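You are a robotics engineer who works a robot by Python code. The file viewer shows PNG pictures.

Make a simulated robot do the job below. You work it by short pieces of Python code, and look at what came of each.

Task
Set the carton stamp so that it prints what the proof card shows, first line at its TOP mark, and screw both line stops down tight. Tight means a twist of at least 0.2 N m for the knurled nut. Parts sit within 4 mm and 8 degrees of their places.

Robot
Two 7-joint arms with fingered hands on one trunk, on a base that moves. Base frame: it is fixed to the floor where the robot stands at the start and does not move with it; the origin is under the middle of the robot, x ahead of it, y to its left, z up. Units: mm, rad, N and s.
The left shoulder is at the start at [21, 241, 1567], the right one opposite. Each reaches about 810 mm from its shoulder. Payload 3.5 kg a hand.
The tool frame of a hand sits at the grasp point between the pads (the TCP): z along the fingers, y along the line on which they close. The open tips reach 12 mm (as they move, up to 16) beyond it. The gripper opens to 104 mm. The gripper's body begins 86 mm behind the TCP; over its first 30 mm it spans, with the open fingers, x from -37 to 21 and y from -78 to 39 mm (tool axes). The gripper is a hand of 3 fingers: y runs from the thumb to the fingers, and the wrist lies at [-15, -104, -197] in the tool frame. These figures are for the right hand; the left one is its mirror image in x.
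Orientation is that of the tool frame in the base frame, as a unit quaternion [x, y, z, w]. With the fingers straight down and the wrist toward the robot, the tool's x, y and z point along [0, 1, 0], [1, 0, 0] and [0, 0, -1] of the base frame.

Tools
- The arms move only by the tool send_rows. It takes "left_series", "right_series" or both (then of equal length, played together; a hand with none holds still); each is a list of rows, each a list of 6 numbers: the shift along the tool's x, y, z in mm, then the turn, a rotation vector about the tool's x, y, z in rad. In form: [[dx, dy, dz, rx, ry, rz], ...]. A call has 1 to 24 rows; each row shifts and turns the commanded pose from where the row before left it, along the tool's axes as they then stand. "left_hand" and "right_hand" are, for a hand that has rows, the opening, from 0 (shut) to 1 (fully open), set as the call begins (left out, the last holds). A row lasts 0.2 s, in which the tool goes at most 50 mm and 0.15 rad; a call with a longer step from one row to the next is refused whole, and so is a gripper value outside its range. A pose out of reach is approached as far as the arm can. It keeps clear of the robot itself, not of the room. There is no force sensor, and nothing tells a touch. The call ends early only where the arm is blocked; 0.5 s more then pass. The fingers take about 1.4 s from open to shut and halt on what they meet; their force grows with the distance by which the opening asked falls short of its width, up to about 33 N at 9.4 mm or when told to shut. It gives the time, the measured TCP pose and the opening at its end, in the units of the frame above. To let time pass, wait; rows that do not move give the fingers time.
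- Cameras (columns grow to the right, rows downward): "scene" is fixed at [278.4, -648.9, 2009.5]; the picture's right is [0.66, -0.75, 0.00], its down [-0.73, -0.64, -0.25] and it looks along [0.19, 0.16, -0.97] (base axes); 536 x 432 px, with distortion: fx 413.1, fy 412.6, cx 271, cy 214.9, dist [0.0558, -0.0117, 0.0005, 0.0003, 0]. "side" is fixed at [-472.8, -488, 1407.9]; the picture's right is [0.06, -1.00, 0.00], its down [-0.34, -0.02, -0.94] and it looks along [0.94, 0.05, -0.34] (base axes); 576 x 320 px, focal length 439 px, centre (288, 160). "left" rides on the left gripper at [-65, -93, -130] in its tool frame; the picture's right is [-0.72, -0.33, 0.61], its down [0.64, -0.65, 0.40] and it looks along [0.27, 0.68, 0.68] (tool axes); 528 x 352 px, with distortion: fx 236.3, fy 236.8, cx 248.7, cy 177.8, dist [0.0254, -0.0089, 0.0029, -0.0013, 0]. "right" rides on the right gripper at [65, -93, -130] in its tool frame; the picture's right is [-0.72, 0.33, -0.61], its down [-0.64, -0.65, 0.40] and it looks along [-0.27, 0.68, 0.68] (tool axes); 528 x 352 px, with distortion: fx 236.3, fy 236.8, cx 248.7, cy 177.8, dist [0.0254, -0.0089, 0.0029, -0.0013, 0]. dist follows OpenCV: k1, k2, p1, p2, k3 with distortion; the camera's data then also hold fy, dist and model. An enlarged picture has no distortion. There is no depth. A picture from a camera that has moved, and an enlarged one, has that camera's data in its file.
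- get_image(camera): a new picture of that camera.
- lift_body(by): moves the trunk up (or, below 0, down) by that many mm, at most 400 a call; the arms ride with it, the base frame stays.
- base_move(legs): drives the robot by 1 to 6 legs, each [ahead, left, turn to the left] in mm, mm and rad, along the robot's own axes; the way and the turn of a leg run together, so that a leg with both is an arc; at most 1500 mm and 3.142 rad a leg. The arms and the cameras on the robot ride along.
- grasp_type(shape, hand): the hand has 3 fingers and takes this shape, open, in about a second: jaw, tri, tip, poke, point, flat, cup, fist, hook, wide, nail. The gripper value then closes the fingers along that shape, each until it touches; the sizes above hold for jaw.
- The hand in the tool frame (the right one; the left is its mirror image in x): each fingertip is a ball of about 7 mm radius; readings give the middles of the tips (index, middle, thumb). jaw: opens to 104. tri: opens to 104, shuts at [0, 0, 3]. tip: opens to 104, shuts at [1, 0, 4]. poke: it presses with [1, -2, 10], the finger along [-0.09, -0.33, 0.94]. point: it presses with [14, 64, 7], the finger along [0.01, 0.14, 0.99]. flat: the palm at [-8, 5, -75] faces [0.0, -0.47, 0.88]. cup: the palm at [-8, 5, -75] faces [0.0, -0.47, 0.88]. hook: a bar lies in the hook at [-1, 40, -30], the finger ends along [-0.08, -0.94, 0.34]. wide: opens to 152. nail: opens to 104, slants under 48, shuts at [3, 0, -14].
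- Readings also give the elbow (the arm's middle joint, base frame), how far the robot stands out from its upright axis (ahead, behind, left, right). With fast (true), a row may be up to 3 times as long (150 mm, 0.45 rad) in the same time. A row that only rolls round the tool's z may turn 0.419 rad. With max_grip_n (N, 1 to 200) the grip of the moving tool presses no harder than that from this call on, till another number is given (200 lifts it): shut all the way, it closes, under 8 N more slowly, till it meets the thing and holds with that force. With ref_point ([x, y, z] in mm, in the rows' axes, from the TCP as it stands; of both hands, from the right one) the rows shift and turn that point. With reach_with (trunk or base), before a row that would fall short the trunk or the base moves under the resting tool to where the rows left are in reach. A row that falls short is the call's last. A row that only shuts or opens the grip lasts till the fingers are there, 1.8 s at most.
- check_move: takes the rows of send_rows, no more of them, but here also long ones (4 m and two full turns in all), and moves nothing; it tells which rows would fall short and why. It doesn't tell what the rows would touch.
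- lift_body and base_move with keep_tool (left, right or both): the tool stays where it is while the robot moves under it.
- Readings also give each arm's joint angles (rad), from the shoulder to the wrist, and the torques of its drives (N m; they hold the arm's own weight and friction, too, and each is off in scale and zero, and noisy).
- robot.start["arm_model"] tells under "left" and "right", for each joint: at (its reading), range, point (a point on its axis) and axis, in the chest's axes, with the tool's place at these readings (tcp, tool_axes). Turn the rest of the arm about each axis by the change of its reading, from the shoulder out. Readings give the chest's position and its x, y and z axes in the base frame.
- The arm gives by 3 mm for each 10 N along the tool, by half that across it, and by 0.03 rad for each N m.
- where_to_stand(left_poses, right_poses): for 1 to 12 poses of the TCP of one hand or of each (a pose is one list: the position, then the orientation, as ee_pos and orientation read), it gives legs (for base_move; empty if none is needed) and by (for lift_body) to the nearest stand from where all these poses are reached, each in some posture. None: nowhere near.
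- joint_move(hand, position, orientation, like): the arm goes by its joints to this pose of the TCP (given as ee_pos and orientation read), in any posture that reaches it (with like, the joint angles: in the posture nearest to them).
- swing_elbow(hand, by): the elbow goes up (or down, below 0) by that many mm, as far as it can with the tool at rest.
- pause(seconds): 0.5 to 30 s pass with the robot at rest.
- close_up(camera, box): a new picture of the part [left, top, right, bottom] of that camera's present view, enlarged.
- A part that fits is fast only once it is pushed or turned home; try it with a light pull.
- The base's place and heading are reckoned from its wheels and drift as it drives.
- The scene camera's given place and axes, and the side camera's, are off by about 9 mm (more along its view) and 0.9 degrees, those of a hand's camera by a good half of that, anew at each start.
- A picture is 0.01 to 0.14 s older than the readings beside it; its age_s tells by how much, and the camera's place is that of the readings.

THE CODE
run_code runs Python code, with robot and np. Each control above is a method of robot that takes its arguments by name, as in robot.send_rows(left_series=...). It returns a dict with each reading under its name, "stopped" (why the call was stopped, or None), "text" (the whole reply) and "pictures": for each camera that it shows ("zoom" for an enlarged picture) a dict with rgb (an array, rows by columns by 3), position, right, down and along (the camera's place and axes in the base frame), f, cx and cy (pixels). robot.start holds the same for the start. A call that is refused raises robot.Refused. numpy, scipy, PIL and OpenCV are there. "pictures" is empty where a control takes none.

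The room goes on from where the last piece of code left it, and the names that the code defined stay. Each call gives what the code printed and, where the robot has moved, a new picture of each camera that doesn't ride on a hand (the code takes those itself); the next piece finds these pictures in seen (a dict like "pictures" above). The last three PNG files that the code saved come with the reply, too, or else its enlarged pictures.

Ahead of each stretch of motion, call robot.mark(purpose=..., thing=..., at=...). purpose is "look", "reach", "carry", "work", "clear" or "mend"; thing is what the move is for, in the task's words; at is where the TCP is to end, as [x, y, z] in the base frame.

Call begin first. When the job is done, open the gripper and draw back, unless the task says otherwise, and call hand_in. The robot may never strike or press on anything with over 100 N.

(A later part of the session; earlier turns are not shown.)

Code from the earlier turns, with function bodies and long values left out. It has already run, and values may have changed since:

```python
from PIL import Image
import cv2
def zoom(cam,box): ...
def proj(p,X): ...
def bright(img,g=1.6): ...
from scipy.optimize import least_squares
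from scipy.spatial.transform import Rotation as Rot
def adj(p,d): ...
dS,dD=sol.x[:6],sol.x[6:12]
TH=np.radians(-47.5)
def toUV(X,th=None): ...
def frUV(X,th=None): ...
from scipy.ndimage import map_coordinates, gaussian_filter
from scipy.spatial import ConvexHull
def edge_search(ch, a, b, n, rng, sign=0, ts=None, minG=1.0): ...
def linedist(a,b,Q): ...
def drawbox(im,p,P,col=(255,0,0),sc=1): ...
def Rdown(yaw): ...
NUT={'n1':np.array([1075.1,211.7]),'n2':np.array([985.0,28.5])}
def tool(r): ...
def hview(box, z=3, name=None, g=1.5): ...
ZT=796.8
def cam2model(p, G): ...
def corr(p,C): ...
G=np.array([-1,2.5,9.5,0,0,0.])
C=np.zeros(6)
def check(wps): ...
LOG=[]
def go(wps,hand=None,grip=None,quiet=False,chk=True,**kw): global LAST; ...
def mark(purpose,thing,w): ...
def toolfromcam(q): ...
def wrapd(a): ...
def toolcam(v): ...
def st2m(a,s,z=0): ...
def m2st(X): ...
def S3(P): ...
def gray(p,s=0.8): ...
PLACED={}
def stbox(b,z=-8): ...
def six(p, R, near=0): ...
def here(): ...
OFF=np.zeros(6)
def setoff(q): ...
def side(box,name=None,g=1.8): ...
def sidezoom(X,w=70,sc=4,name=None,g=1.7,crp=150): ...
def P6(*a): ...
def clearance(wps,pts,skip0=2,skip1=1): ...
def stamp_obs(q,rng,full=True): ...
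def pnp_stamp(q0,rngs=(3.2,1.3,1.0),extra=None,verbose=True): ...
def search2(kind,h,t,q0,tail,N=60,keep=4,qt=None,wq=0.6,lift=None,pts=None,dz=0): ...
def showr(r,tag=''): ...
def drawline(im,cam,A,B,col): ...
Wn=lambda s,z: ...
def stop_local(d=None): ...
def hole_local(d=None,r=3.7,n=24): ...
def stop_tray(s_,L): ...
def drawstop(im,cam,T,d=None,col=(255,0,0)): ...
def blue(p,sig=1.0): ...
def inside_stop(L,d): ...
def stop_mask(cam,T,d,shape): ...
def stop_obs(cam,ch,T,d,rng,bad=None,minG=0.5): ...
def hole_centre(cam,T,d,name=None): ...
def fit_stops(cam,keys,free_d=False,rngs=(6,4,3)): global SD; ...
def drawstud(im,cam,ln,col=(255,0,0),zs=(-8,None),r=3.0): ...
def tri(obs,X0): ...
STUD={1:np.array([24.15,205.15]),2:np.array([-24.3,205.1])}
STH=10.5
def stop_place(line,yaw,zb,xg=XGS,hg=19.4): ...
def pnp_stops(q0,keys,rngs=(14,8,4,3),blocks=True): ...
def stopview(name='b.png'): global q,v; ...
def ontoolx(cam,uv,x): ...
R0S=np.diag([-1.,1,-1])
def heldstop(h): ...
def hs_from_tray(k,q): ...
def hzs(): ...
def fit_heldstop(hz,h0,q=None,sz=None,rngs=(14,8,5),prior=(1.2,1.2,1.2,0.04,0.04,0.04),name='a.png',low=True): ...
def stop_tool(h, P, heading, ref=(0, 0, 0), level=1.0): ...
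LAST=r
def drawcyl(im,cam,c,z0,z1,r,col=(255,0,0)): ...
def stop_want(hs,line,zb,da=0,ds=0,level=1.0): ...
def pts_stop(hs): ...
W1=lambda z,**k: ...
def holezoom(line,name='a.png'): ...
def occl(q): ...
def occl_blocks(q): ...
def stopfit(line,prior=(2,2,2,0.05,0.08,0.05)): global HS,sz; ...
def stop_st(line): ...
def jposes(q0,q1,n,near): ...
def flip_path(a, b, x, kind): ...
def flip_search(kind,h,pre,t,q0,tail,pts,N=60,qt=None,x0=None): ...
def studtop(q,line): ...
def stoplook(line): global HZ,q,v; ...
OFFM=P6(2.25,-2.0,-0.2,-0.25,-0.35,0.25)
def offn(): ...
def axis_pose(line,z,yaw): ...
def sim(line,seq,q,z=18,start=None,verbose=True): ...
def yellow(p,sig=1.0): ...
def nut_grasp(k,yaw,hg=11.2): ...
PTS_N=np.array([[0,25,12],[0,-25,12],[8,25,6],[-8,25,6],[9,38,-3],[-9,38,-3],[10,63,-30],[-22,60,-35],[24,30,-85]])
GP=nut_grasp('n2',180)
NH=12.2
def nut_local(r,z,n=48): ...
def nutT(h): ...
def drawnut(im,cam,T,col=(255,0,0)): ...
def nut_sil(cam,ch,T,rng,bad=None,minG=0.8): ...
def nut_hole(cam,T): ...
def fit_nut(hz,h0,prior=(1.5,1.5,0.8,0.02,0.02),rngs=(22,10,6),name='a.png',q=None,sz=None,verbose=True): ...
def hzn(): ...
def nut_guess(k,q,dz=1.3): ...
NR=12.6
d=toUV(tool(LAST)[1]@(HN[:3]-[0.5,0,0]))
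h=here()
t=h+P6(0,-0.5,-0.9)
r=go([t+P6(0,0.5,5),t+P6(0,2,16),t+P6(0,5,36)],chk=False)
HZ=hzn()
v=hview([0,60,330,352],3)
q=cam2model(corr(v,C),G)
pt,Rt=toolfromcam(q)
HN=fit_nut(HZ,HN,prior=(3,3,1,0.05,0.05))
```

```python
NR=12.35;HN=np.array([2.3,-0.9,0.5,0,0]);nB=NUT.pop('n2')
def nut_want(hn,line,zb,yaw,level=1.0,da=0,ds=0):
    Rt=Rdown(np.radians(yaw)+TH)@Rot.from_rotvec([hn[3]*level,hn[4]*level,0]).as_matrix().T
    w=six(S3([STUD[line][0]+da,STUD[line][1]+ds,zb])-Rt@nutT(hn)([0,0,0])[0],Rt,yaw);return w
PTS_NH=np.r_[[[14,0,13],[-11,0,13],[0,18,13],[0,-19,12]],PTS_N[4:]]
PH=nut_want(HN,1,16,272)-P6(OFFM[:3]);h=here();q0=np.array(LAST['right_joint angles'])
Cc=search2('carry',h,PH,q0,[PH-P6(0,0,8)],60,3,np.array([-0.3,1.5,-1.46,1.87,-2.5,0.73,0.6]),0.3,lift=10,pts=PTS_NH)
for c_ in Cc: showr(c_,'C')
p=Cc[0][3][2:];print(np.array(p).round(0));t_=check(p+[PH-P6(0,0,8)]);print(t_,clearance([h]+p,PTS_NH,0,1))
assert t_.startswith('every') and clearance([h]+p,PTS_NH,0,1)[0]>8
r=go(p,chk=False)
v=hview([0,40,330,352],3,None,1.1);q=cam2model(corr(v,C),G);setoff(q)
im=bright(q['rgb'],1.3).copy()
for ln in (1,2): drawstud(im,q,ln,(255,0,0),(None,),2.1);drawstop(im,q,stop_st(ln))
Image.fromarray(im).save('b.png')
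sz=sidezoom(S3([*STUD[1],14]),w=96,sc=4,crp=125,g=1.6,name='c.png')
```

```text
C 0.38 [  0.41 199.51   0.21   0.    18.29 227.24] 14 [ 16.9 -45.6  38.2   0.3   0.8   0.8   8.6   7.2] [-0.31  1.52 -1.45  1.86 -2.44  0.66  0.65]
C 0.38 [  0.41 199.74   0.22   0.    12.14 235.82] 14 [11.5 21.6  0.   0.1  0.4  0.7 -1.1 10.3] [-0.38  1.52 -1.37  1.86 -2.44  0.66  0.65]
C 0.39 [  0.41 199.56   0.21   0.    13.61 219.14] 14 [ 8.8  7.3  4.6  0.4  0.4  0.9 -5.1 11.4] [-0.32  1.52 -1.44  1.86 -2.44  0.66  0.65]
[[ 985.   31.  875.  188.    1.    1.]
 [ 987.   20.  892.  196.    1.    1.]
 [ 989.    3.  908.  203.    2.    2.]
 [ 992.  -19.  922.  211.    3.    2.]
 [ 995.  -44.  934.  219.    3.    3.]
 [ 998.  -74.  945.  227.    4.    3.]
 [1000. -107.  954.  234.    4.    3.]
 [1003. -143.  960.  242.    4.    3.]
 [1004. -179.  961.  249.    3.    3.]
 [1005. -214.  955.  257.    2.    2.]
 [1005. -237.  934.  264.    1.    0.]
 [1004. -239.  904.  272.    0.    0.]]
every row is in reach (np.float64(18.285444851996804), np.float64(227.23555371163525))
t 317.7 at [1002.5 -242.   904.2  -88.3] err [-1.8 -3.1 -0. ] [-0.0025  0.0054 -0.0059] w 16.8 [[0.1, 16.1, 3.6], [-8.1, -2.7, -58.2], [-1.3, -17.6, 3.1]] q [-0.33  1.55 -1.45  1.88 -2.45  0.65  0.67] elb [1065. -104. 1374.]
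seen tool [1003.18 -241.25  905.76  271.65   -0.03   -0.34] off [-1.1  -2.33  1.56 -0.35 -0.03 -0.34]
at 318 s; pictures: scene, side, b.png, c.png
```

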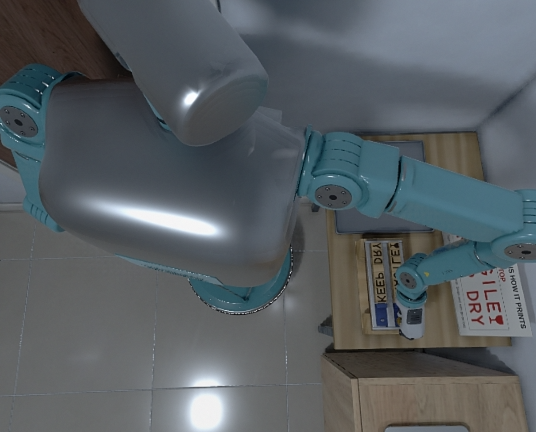

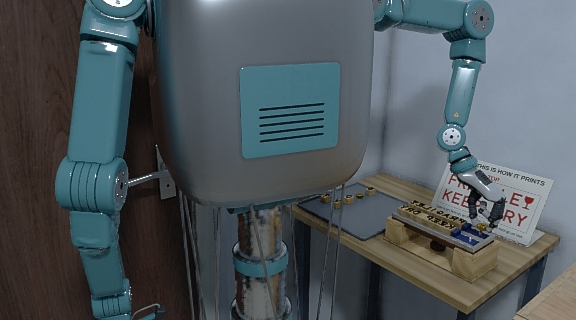

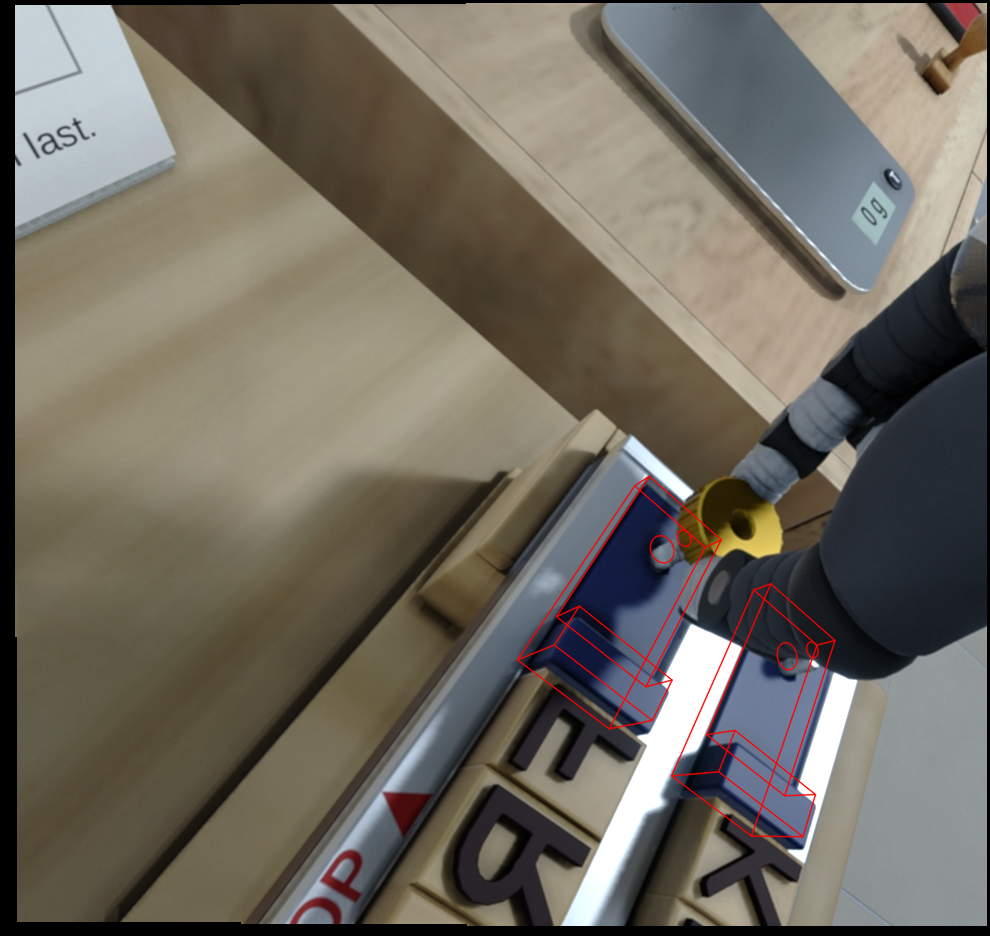

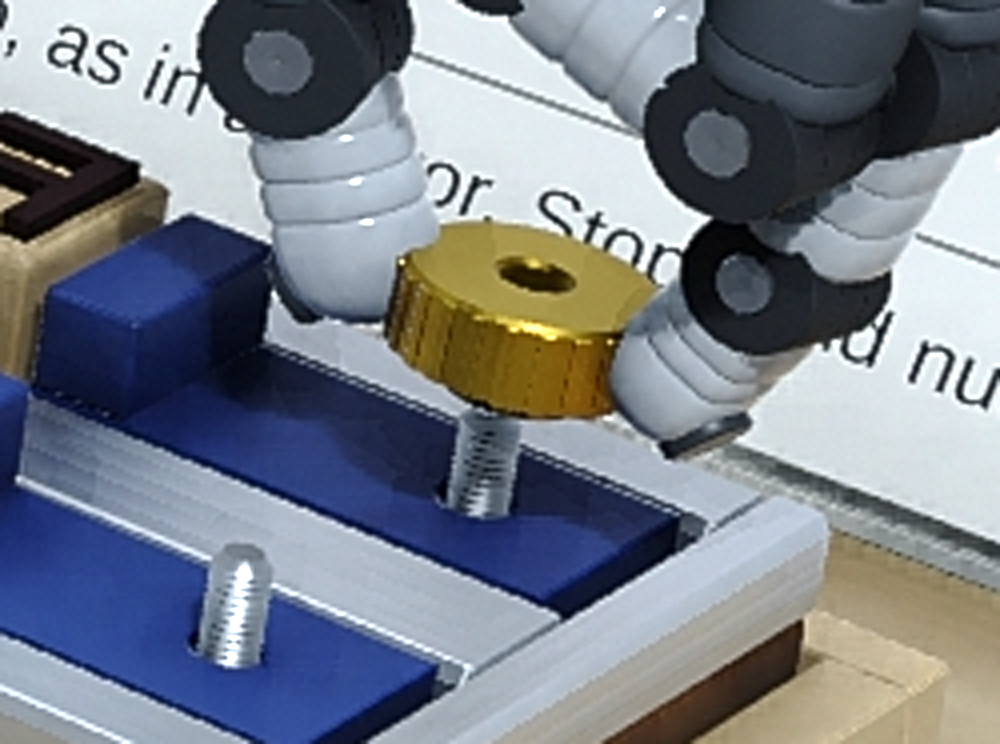

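```python
q=pnp_stamp(cam2model(corr(v,C),G),(3.5,2.0,1.3,1.0));setoff(q)
HZ=hzn()
def nutlook_fit(line,name='a.png'):
    global HN,sz
    pt,Rt=toolfromcam(q);tq=toolcam(HZ)
    sz=sidezoom(S3([*STUD[line],14]),w=96,sc=4,crp=125,g=1.0);h=HN.copy()
    for it in range(3):
        T=nutT(h);Tw=lambda L:pt+T(L)@Rt.T
        hb=nut_hole(tq,T);hc=proj(tq,T([hb[1],hb[2],NH]))[0];sb=nut_hole(sz,Tw);sc_=proj(sz,Tw([sb[1],sb[2],NH]))[0]
        s=least_squares(lambda x:np.r_[proj(tq,x[None])[0]-hc,proj(sz,(pt+Rt@x)[None])[0]-sc_,(x-HN[:3])*0.3],h[:3]);h[:3]=s.x
    HN=h;T=nutT(h);P=m2st(toUV(Tw(np.array([[0,0,0],[0,0,NH]]))))
    print('nut in tool',h[:3].round(2),'res',s.fun[:4].round(1),'scores',round(hb[0],1),round(sb[0],1),'| bottom - stud',(P[0,:2]-STUD[line]).round(2),'z',P[0,2].round(2),'top - stud',(P[1,:2]-STUD[line]).round(2))
    im=bright(tq['rgb'],1.4).copy();drawnut(im,tq,T);a=np.linspace(0,2*np.pi,24)
    for r_,z in ((3,0),(2.1,STH)): cv2.polylines(im,[(proj(tq,(S3(np.c_[STUD[line][0]+r_*np.cos(a),STUD[line][1]+r_*np.sin(a),z+0*a])-pt)@Rt)*16).round().astype(np.int32)],True,(0,255,0),1,cv2.LINE_AA,4)
    im2=bright(sz['rgb'],1.6).copy();drawnut(im2,sz,Tw)
    for ln in (1,2): drawstud(im2,sz,ln,(0,255,0),(None,),2.1)
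    Hh=min(im.shape[0],im2.shape[0]);Image.fromarray(np.hstack([im[:Hh,60:600],im2[:Hh,100:900]])).save(name);return P
P=nutlook_fit(1)
ob,pts=stamp_obs(q,1.0,True);im=bright(q['rgb'],1.2).copy()
for o in ob:
    cv2.circle(im,tuple(o[1].round().astype(int)),2,(0,255,0),-1);a_=proj(q,S3([o[0],o[2]]));cv2.line(im,tuple(a_[0].round().astype(int)),tuple(a_[1].round().astype(int)),(255,0,0),1)
for ln in (1,2): drawstud(im,q,ln,(255,0,0),(None,),2.1);drawstop(im,q,stop_st(ln))
Image.fromarray(im[400:930,340:900]).resize((1120,1060),Image.LANCZOS).save('b.png')
s1=side([496,270,576,320]);s2=adj(zoom('scene',[305,335,394,407]),dS)
Image.fromarray(np.hstack([bright(s1['rgb'],1.3),bright(s2['rgb'],1.3)[:320]])).save('c.png')
```

```text
stamp pnp: n 13 pts 1 med 0.06 pt res [-0.  -1.2] vs reading [-3.4 -0.4 -6.1]
seen tool [ 999.82 -241.63  899.69  271.59   -0.07   -0.25] off [-4.47 -2.71 -4.51 -0.41 -0.07 -0.25]
nut in tool [ 0.64 -0.28  2.42] res [-0.4  3.7  2.8 -0.8] scores 2.5 1.6 | bottom - stud [-8.41  1.48] z 9.77 top - stud [-8.35  1.46]
at 318 s; pictures: a.png, b.png, c.png
```

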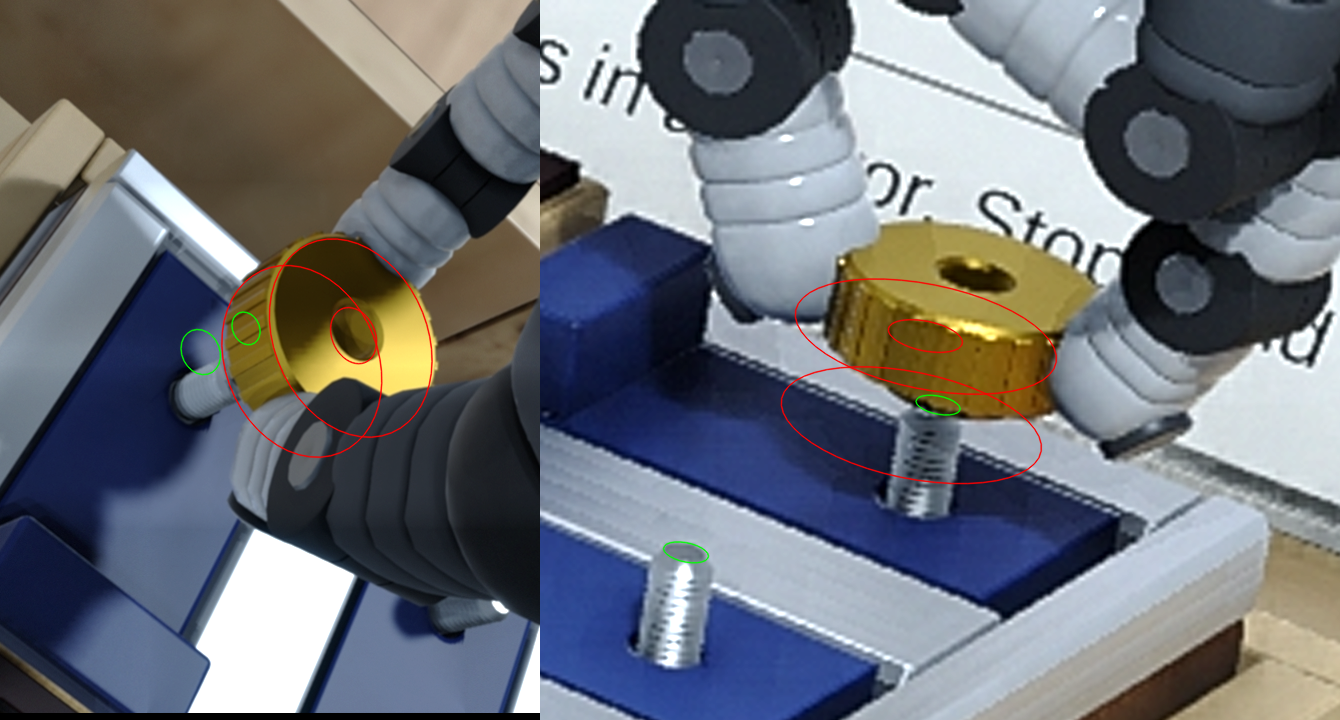

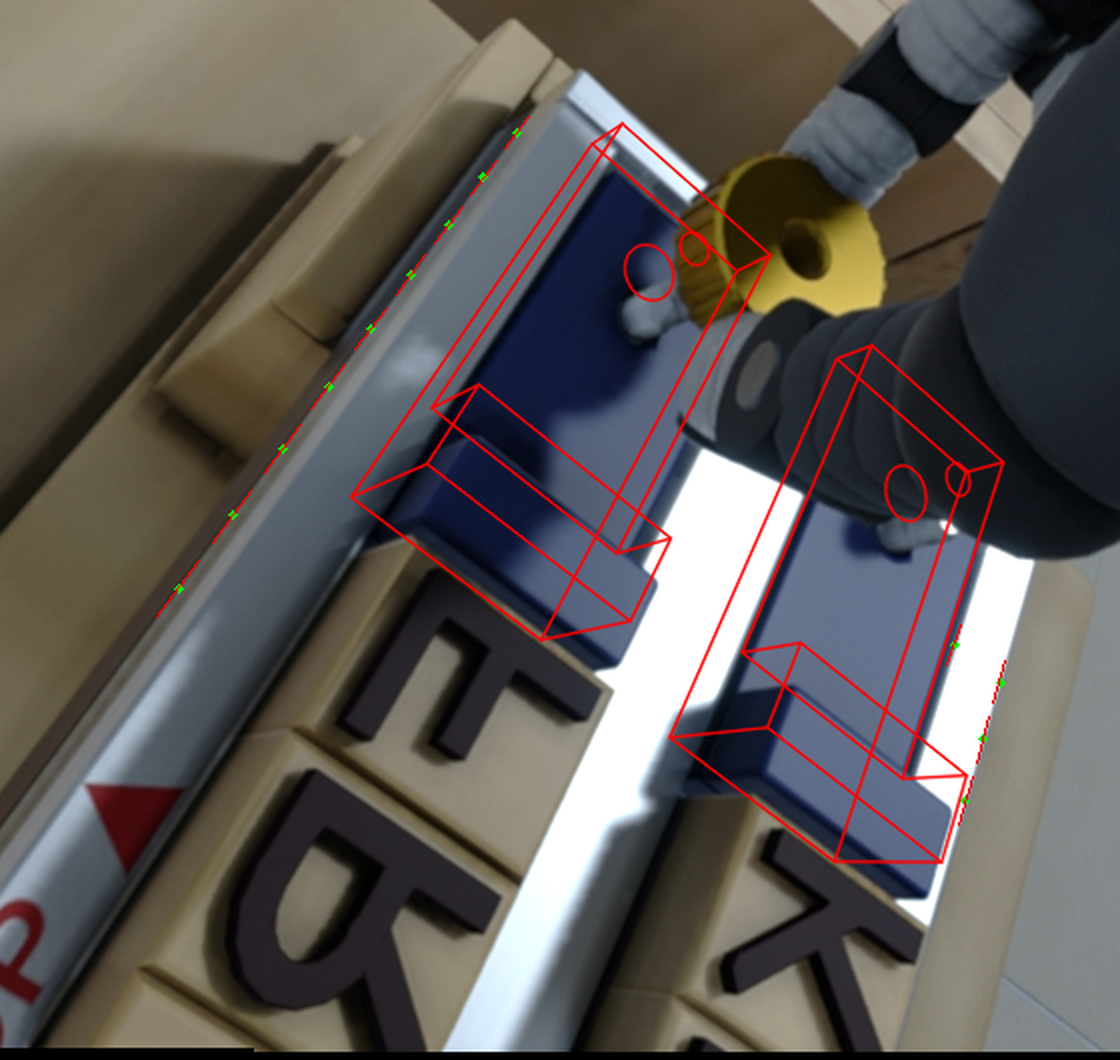

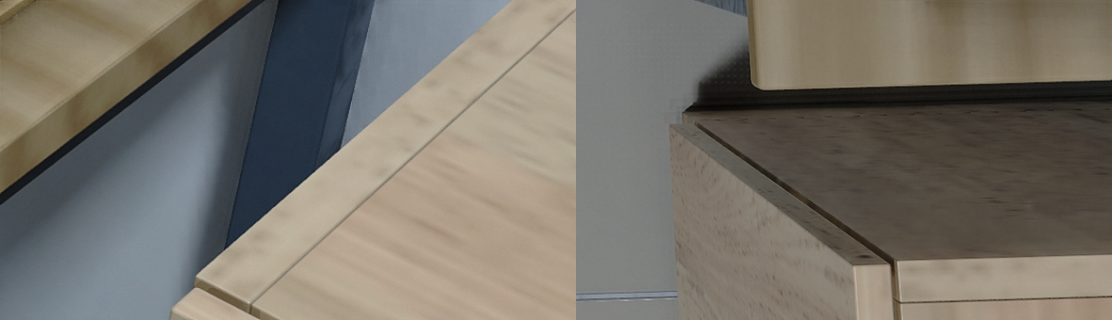

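```python
X,r_=tri([(s1,(197,277),1),(s2,(321,261),1)],[0,350,0]);print('cabinet corner',st2m(*X).round(0),r_.round(1))
HN=np.array([2.3,-0.9,0.5,0,0])
q0c=cam2model(corr(v,C),G)
def pnp_pts(q0,obs,sp=1.5,sr=0.004):
    p0,R0_=toolfromcam(q0)
    def f(d):
        qq=adj(q0,np.r_[d[:3],d[3:]/300]);p,R=toolfromcam(qq)
        return np.concatenate([(proj(qq,S3(P))[0]-uv)*w for P,uv,w in obs]+[(p-p0)/sp*0.7,Rot.from_matrix(R@R0_.T).as_rotvec()/sr*0.7])
    s=least_squares(f,np.zeros(6));q=adj(q0,np.r_[s.x[:3],s.x[3:]/300]);print('pts res',s.fun[:-6].round(1),'vs reading',toUV(toolfromcam(q)[0]-p0).round(1));return q
q=pnp_pts(q0c,[([*STUD[1],0],(662,559),1),([*STUD[2],STH],(813.5,663),1),([42.9,130.65,0],(406.7,808),1)],2.5);setoff(q)
P=nutlook_fit(1)
im=bright(q['rgb'],1.2).copy()
for ln in (1,2): drawstud(im,q,ln,(255,0,0),(None,),2.1);drawstop(im,q,stop_st(ln))
for k in ('F','K','R1'): drawbox(im,q,stbox(PLACED[k]))
Image.fromarray(im[400:930,340:900]).resize((1120,1060),Image.LANCZOS).save('b.png')
```

```text
cabinet corner [ 901. -392.  789.] [-0.2  0.   0.1  0.2]
pts res [-0.2  0.7  0.2 -0.7 -0.1 -0. ] vs reading [ 1.2 -3.3 -1.2]
seen tool [1004.37 -244.58  904.59  271.84   -0.     -0.45] off [ 0.08 -5.66  0.39 -0.16 -0.   -0.45]
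nut in tool [ 0.87 -1.07  0.88] res [-0.5  3.9  3.1 -0.8] scores 2.6 3.4 | bottom - stud [-3.68  3.58] z 16.21 top - stud [-3.58  3.58]
at 318 s; pictures: a.png, b.png
```

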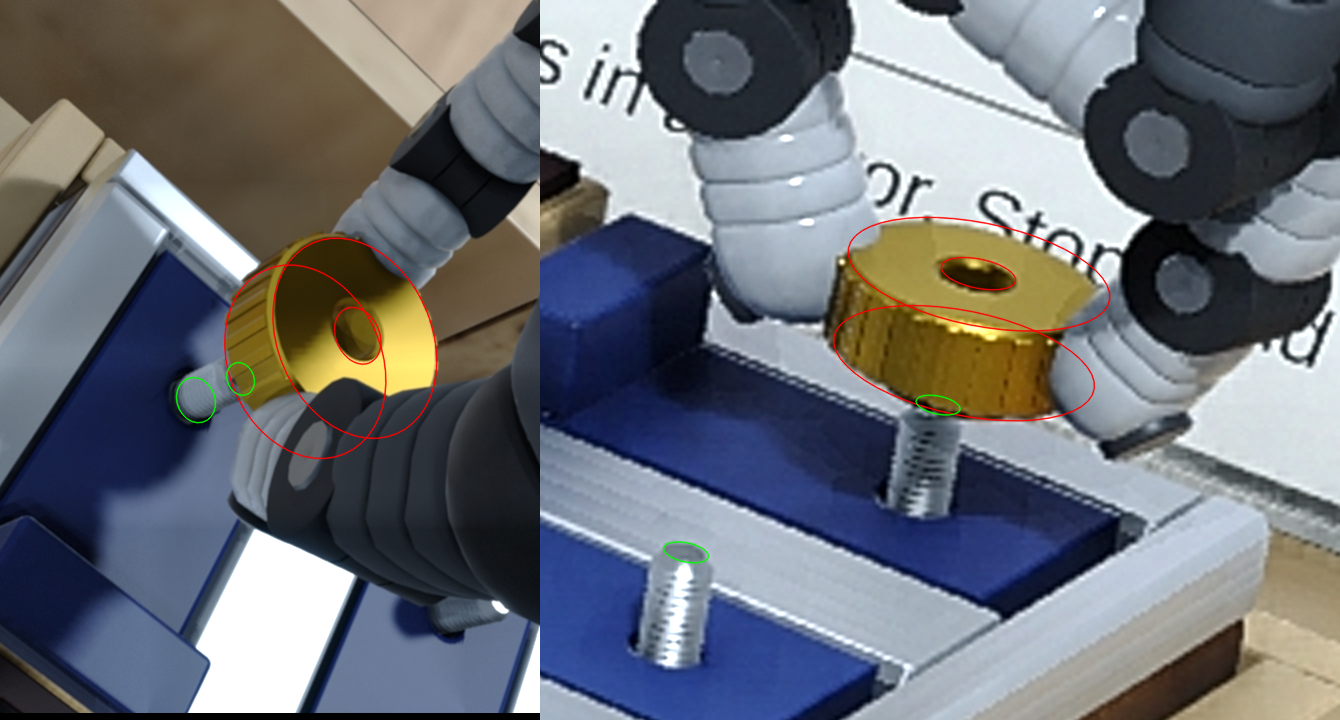

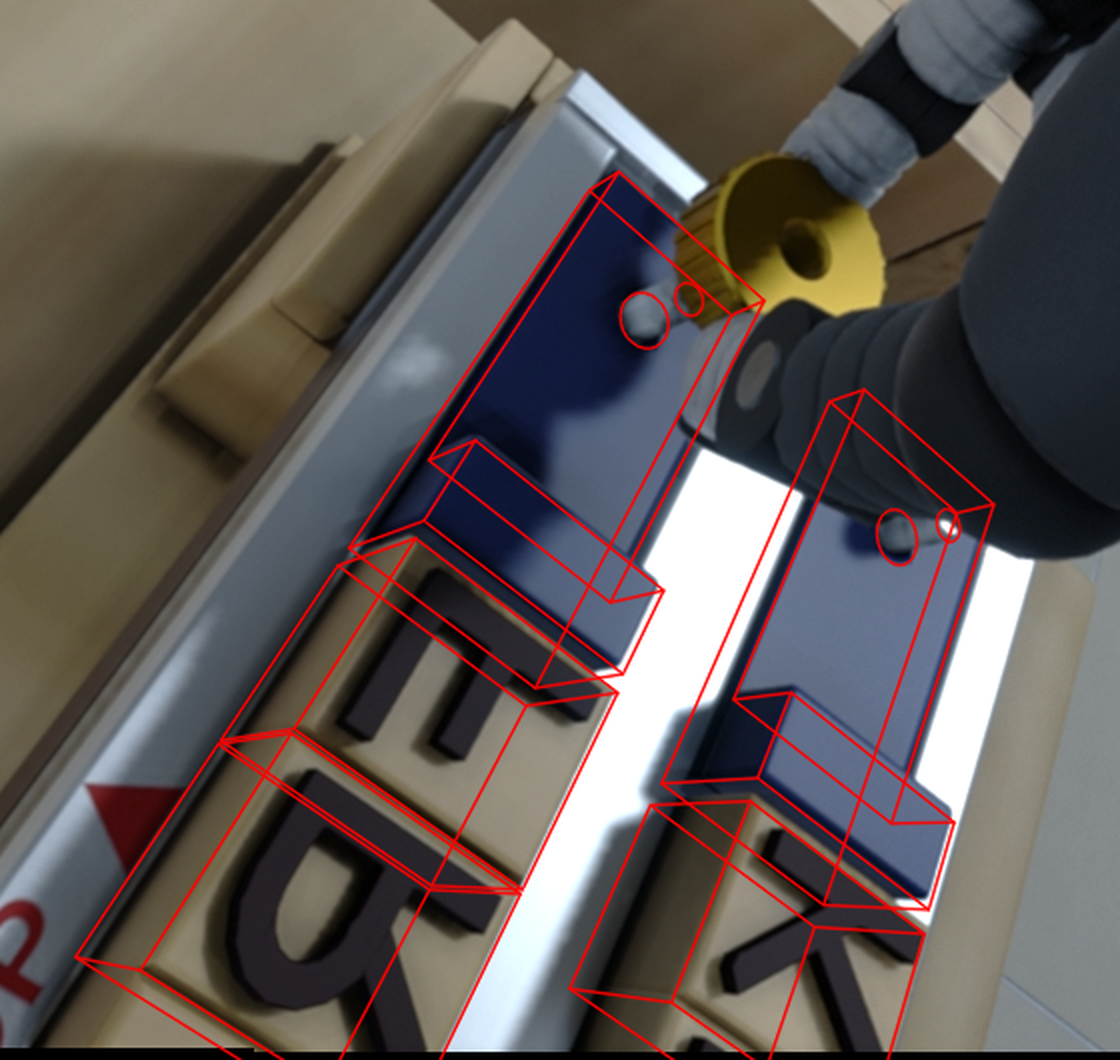

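```python
def side_hole(sz,Tw):
    g=np.arange(-7,7.01,0.1);X,Y=np.meshgrid(g,g);uv=proj(sz,Tw(np.c_[X.ravel(),Y.ravel(),np.full(X.size,NH)]))
    im=map_coordinates(np.asarray(sz['rgb'])[...,1].astype(float),[uv[:,1],uv[:,0]],order=1).reshape(X.shape);bg=np.median(im[np.hypot(X,Y)>5])
    m=(np.abs(im-bg)>0.28*bg)&(np.hypot(X,Y)<6);m=cv2.morphologyEx(m.astype(np.uint8),cv2.MORPH_CLOSE,np.ones((9,9),np.uint8))
    cnt=max(cv2.findContours(m,cv2.RETR_EXTERNAL,cv2.CHAIN_APPROX_NONE)[0],key=len);hl=cv2.convexHull(cnt);M=cv2.moments(hl)
    return M['m10']/M['m00']*0.1-7,M['m01']/M['m00']*0.1-7,np.sqrt(M['m00']/np.pi)*0.1
def nutlook_fit(line,name='a.png',tilt=0.015):
    global HN,sz
    pt,Rt=toolfromcam(q);tq=toolcam(HZ);tips=np.array(LAST['right_fingertips'])
    sz=sidezoom(S3([*STUD[line],14]),w=96,sc=4,crp=125,g=1.0);h=HN.copy();chs=yellow(sz,2.0)
    for it,rng in enumerate((16,10,7)):
        T=nutT(h);Tw=lambda L:pt+T(L)@Rt.T
        hb=nut_hole(tq,T);hc=proj(tq,T([hb[1],hb[2],NH]))[0];sb=side_hole(sz,Tw);sc_=proj(sz,Tw([sb[0],sb[1],NH]))[0]
        L,ob=nut_sil(sz,chs,Tw,rng,None,0.8)
        def f(x):
            T=nutT(x);us=proj(sz,pt+T(L)@Rt.T)
            return np.concatenate([proj(tq,x[None,:3])[0]-hc]*4+[proj(sz,(pt+Rt@x[:3])[None])[0]-sc_]*2+[0.5*(linedist(us[i],us[j],Q)) for i,j,Q in ob]+[(x[:3]-HN[:3])*0.3,(x[3:]-HN[3:])/tilt])
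        s=least_squares(f,h,loss='soft_l1',f_scale=1.5,x_scale=[1,1,1,.03,.03]);h=s.x
    HN=h;T=nutT(h);P=m2st(toUV(Tw(np.array([[0,0,0],[0,0,NH]]))))
    print('nut in tool',h[:3].round(2),np.degrees(h[3:]).round(1),'res',s.fun[[0,1,8,9]].round(1),'hole r',round(sb[2],1),'n',len(ob),'| bottom - stud',(P[0,:2]-STUD[line]).round(2),'z',P[0,2].round(2),'top - stud',(P[1,:2]-STUD[line]).round(2))
    im=bright(tq['rgb'],1.4).copy();drawnut(im,tq,T);a=np.linspace(0,2*np.pi,24)
    for r_,z in ((3,0),(2.1,STH)): cv2.polylines(im,[(proj(tq,(S3(np.c_[STUD[line][0]+r_*np.cos(a),STUD[line][1]+r_*np.sin(a),z+0*a])-pt)@Rt)*16).round().astype(np.int32)],True,(0,255,0),1,cv2.LINE_AA,4)
    im2=bright(sz['rgb'],1.6).copy();drawnut(im2,sz,Tw)
    for i,j,Q in ob: cv2.circle(im2,tuple(Q[0].round().astype(int)),2,(0,255,255),-1)
    for ln in (1,2): drawstud(im2,sz,ln,(0,255,0),(None,),2.1)
    Hh=min(im.shape[0],im2.shape[0]);Image.fromarray(np.hstack([im[:Hh,60:600],im2[:Hh,100:900]])).save(name);return P
NR=12.6;P=nutlook_fit(1)
for w,e_,er,r_ in LOG:
    if w[1]<-60 and abs(wrapd(w[3]-180))>20: print(w[:4].round(0),toUV(e_).round(1))
E_=np.array([toUV(e_) for w,e_,er,r_ in LOG if w[1]<-60 and abs(wrapd(w[3]-180))<20]);print(E_.mean(0).round(2),E_.std(0).round(2))
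```

```text
nut in tool [ 0.85 -0.57  0.95] [ 0.7 -3.9] res [-0.1  0.9  7.4  0.2] hole r 4.0 n 36 | bottom - stud [-4.5   3.97] z 16.17 top - stud [-3.58  4.08]
[1007.  -94.  905.   90.] [-1.3 -0.   2.3]
[1008.  -92.  895.   90.] [-0.   0.3  0.9]
[1007.  -92.  886.   90.] [ 0.4 -0.2  1.3]
[1007.  -92.  886.   90.] [-1.   0.6  1.8]
[1007.  -92.  938.   90.] [1.3 0.1 0.3]
[1004. -239.  904.  272.] [-1.8 -3.1 -0. ]
[ 0.32 -0.87  0.18] [1.29 0.86 1.2 ]
at 318 s; pictures: a.png
```

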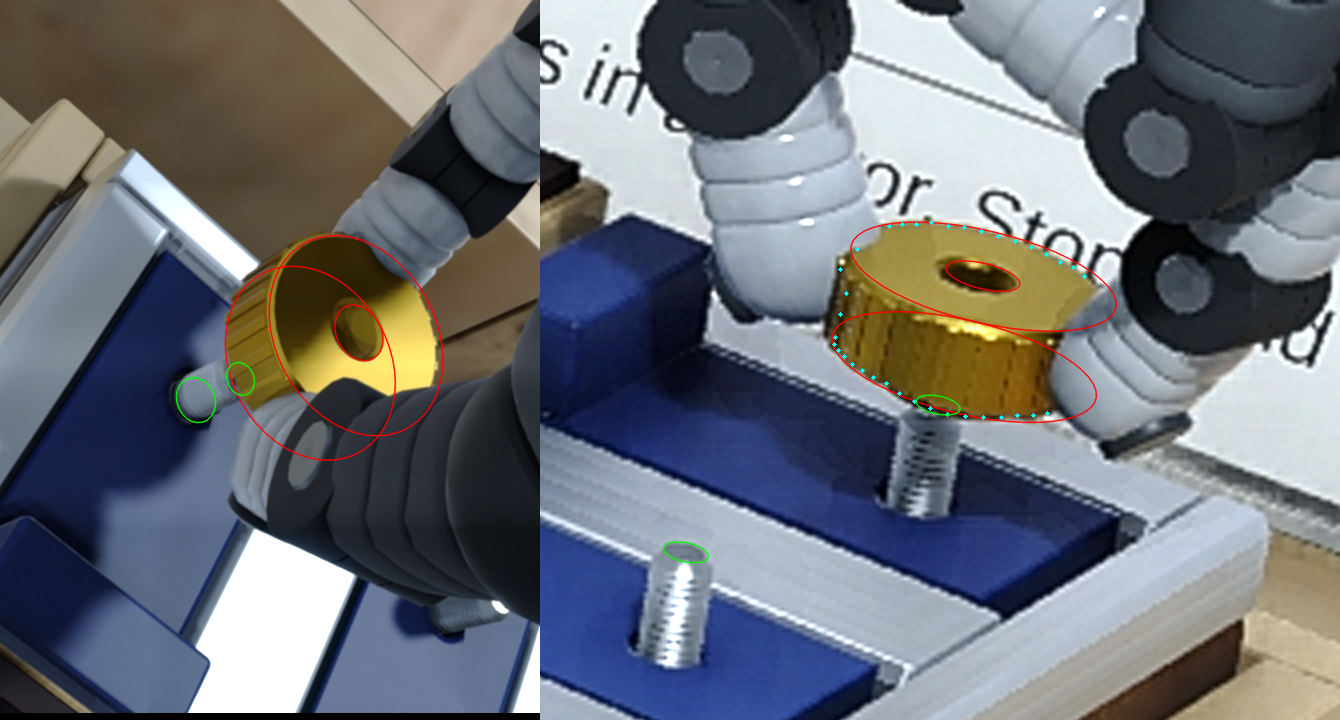

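```python
q=pnp_pts(q0c,[([*STUD[1],0],(660.3,556.8),2),([*STUD[2],STH],(813,662),0.5),([42.9,130.65,0],(406.7,808),0.7)],2.5);setoff(q)
HN=np.array([1.5,-0.9,0.7,0,np.radians(-1.5)]);P=nutlook_fit(1,tilt=0.004)
REF=dict(q)
def track(qn,ref,pts,half=17,srch=26):
    obs=[];g0=gray(ref,0.7).astype(np.float32);g1=gray(qn,0.7).astype(np.float32)
    for X in pts:
        a=proj(ref,S3(X))[0];b=proj(qn,S3(X))[0];ai=a.round().astype(int);bi=b.round().astype(int)
        if min(ai.min(),bi.min())<half+srch or max(ai[0],bi[0])>g0.shape[1]-half-srch-1 or max(ai[1],bi[1])>g0.shape[0]-half-srch-1: continue
        T_=np.log(8+g0[ai[1]-half:ai[1]+half+1,ai[0]-half:ai[0]+half+1]);S_=np.log(8+g1[bi[1]-half-srch:bi[1]+half+srch+1,bi[0]-half-srch:bi[0]+half+srch+1])
        m=cv2.matchTemplate(S_,T_,cv2.TM_CCOEFF_NORMED);i,j=np.unravel_index(m.argmax(),m.shape)
        if m.max()<0.75 or not(0<i<2*srch and 0<j<2*srch): continue
        dx=0.5*(m[i,j-1]-m[i,j+1])/(m[i,j-1]-2*m[i,j]+m[i,j+1]);dy=0.5*(m[i-1,j]-m[i+1,j])/(m[i-1,j]-2*m[i,j]+m[i+1,j])
        obs.append((X,bi+[j-srch+dx,i-srch+dy]+(a-ai),1))
    return obs
TP=[[42.9,130.65,0],[38.2,173,11.6],[10.3,163,11.6],[10.1,160.7,12.3],[33,150,14.3],[20,143,14.3],[30,132,14.3],[-10.3,173,11.6],[-38.2,163,11.6],[-22,150,14.3],[49,228,0],[38,221,0]]
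def nutlook(line):
    global v,q,HZ
    v=hview([0,40,330,352],3,None,1.1);q0_=cam2model(corr(v,C),G);obs=track(q0_,REF,TP);print('tracked',len(obs))
    q=pnp_pts(q0_,obs,2.5)
    res=np.array([np.linalg.norm(proj(q,S3(X))[0]-uv) for X,uv,w in obs])
    if res.max()>1.5: q=pnp_pts(q0_,[o for o,e_ in zip(obs,res) if e_<max(1.5,np.median(res)*1.5)],2.5)
    setoff(q);HZ=hzn();return nutlook_fit(line,tilt=0.004)
h=here();d=np.r_[STUD[1]-P[0,:2],11.8-P[0,2]];print(d)
t=h+P6(d[0]-1.2,-d[1]-1.0,d[2]+0.4)
r=go([P6(t[:2],h[2]-1,t[3:]),t],chk=False)
P=nutlook(1)
```

```text
pts res [ 0.3  0.6  0.1 -1.6 -0.6 -0.5] vs reading [ 0.3 -3.2 -1.6]
seen tool [1003.49 -244.42  904.18  271.44   -0.09   -0.45] off [-0.79 -5.51 -0.02 -0.56 -0.09 -0.45]
nut in tool [ 1.22 -0.83  0.45] [-0.1 -2.4] res [ 0.  -0.3  1.1 -0.6] hole r 3.9 n 36 | bottom - stud [-4.69  3.71] z 16.24 top - stud [-4.09  3.66]
[ 4.68732923 -3.71314172 -4.43993194]
t 318.5 at [1007.7 -238.4  900.9  -88.5] err [-0.  -2.2  0.7] [-0.0043  0.0046 -0.0085] w 17.2 [[0.1, 16.1, 3.6], [-8.1, -2.7, -58.2], [0.2, -17.6, 3.2]] q [-0.32  1.54 -1.44  1.86 -2.41  0.65  0.63] elb [1065. -103. 1374.]
tracked 12
pts res [ 0.4  1.1  1.9  0.8 -0.1  0.5 -0.3  0.4  0.7 -1.3 -2.8 -1.2  0.2  0.   0.   0.1  0.5  0.2  0.  -0.1  0.  -0.1 -0.5 -0.4] vs reading [ 0.  -2.1 -1.8]
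pts res [ 0.4  0.7 -0.3  0.5 -0.5  0.4  0.4 -1.4 -0.1 -0.2 -0.1  0.2  0.3  0.3 -0.3 -0.2  0.3  0.  -0.3 -0.3] vs reading [ 0.1 -2.1 -1.7]
seen tool [1008.89 -240.58  900.8   271.23    0.01   -0.27] off [ 1.12 -4.37  0.64 -0.77  0.01 -0.27]
nut in tool [ 1.67 -0.63  0.6 ] [-0.1 -2.7] res [ 0.  -0.5  0.9 -0.4] hole r 3.9 n 36 | bottom - stud [ 1.11 -0.01] z 12.71 top - stud [ 1.75 -0.04]
at 318 s; pictures: scene, side, a.png
```

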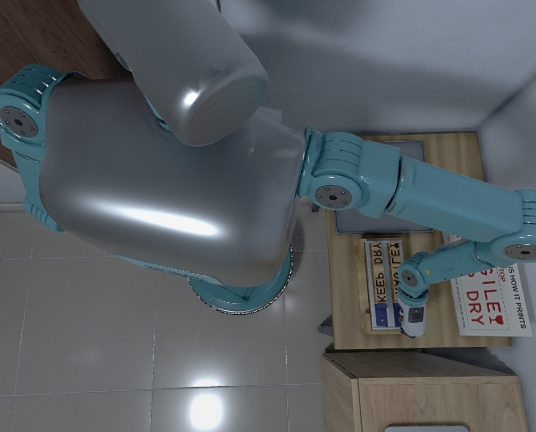

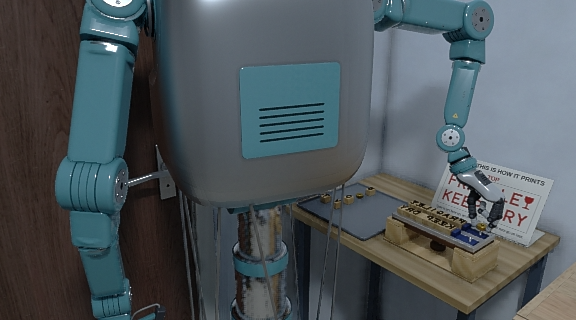

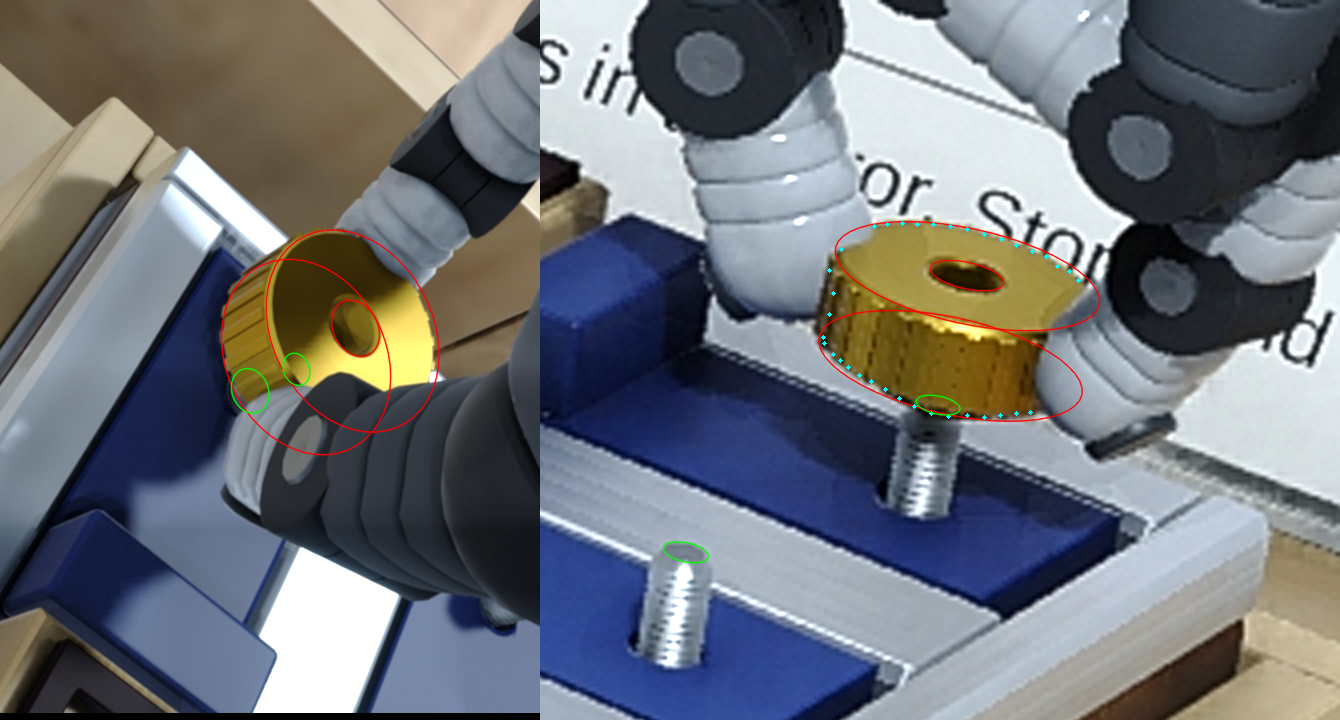

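```python
h=here();t=h+P6(-1.5,0,-3.8,0,0,0.8)
r=go([P6(t[:2],h[2]-0.7,t[3:]),t+P6(0,0,1.4),t],chk=False)
P=nutlook(1);print(LAST['right_joint torques'])
```

```text
t 319.5 at [1005.4 -239.   897.6  -88.2] err [-0.9 -2.8  1.2] [-0.0026  0.0042 -0.0041] w 17.2 [[0.1, 16.1, 3.6], [-8.1, -2.7, -58.2], [0.2, -17.6, 3.2]] q [-0.32  1.52 -1.44  1.86 -2.44  0.67  0.66] elb [1058. -104. 1368.]
tracked 12
pts res [-0.1 -0.1  0.6  0.3 -0.5  0.  -0.7  0.  -0.4 -0.1  1.7  1.2 -0.4 -0.9 -0.1 -0.4  0.3  0.1 -0.4  0.   0.4  0.  -0.3 -0.4] vs reading [-0.6 -2.2 -1.1]
pts res [ 0.1  0.2  0.8  0.4 -0.3  0.2 -0.4  0.2 -0.1  0.1 -0.1 -0.6 -0.  -0.3  0.3  0.1 -0.2  0.1  0.3 -0.  -0.3 -0.5] vs reading [-0.6 -2.2 -1.2]
seen tool [1006.97 -240.47  896.8   271.57   -0.11    0.47] off [ 0.7  -4.27  0.44 -0.43 -0.11 -0.33]
nut in tool [ 1.66 -0.46  0.76] [-0.1 -3.1] res [-0.  -0.1  1.   1.5] hole r 3.9 n 38 | bottom - stud [-0.74  0.1 ] z 8.57 top - stud [-0.18  0.03]
[-1.33, 10.96, -1.16, 0.82, 0.26, 0.46, 0.03]
at 319 s; pictures: scene, side, a.png
```

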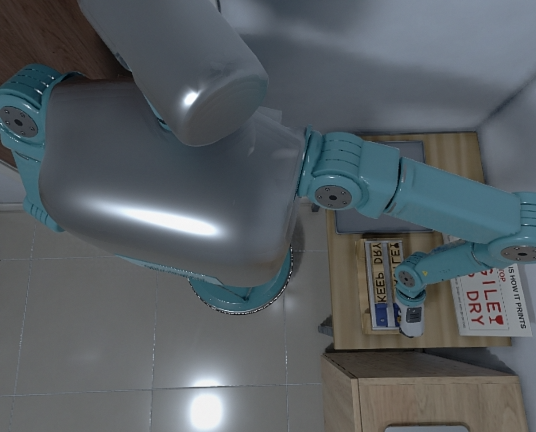

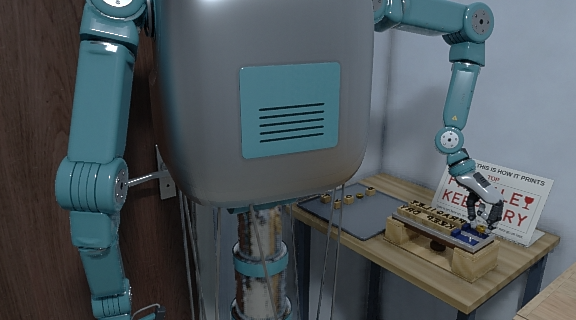

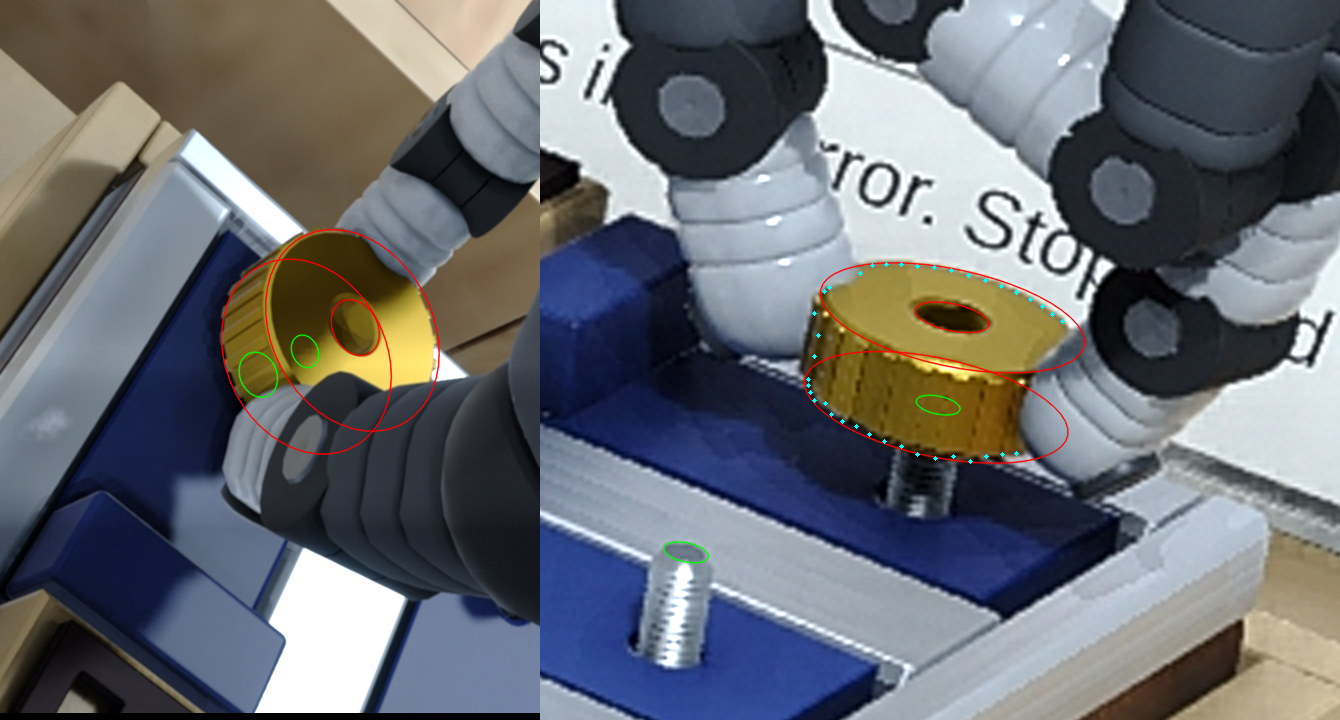

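```python
h=here();t=h+P6(0.3,0,-2.5)
r=go([t],chk=False)
P=nutlook(1);print(LAST['right_joint torques'])
```

```text
t 319.9 at [1006.7 -237.8  895.5  -88.3] err [ 0.1 -1.6  1.6] [-0.0026  0.0042 -0.0059] w 17.2 [[0.1, 16.1, 3.6], [-8.1, -2.7, -58.2], [0.2, -17.6, 3.2]] q [-0.32  1.52 -1.44  1.85 -2.44  0.66  0.65] elb [1058. -104. 1369.]
tracked 12
pts res [-0.1  0.1  1.5  0.4 -0.5  0.1 -0.7  0.1 -0.3 -0.4  1.3  0.9 -0.6 -0.6 -0.4 -0.3  0.6 -0.  -0.4  0.1  0.2  0.3 -0.4 -0.7] vs reading [ 1.3 -2.3  0.2]
pts res [ 0.3  0.2 -0.2  0.2 -0.4  0.3  0.2 -0.2 -0.  -0.3 -0.3 -0.2  0.5  0.1 -0.3  0.2  0.5  0.3 -0.2 -0.7] vs reading [ 1.4 -2.3  0.1]
seen tool [1007.69 -240.64  894.74  271.56   -0.1     0.39] off [ 1.12 -4.44  0.88 -0.44 -0.1  -0.41]
nut in tool [ 2.11 -0.53  1.03] [-0.2 -5.6] res [ 0.  -0.4  1.4  2.5] hole r 3.8 n 38 | bottom - stud [-0.1   0.22] z 6.27 top - stud [0.99 0.11]
[-1.21, 11.6, -0.82, 1.3, 0.29, 0.47, -0.01]
at 320 s; pictures: scene, side, a.png
```

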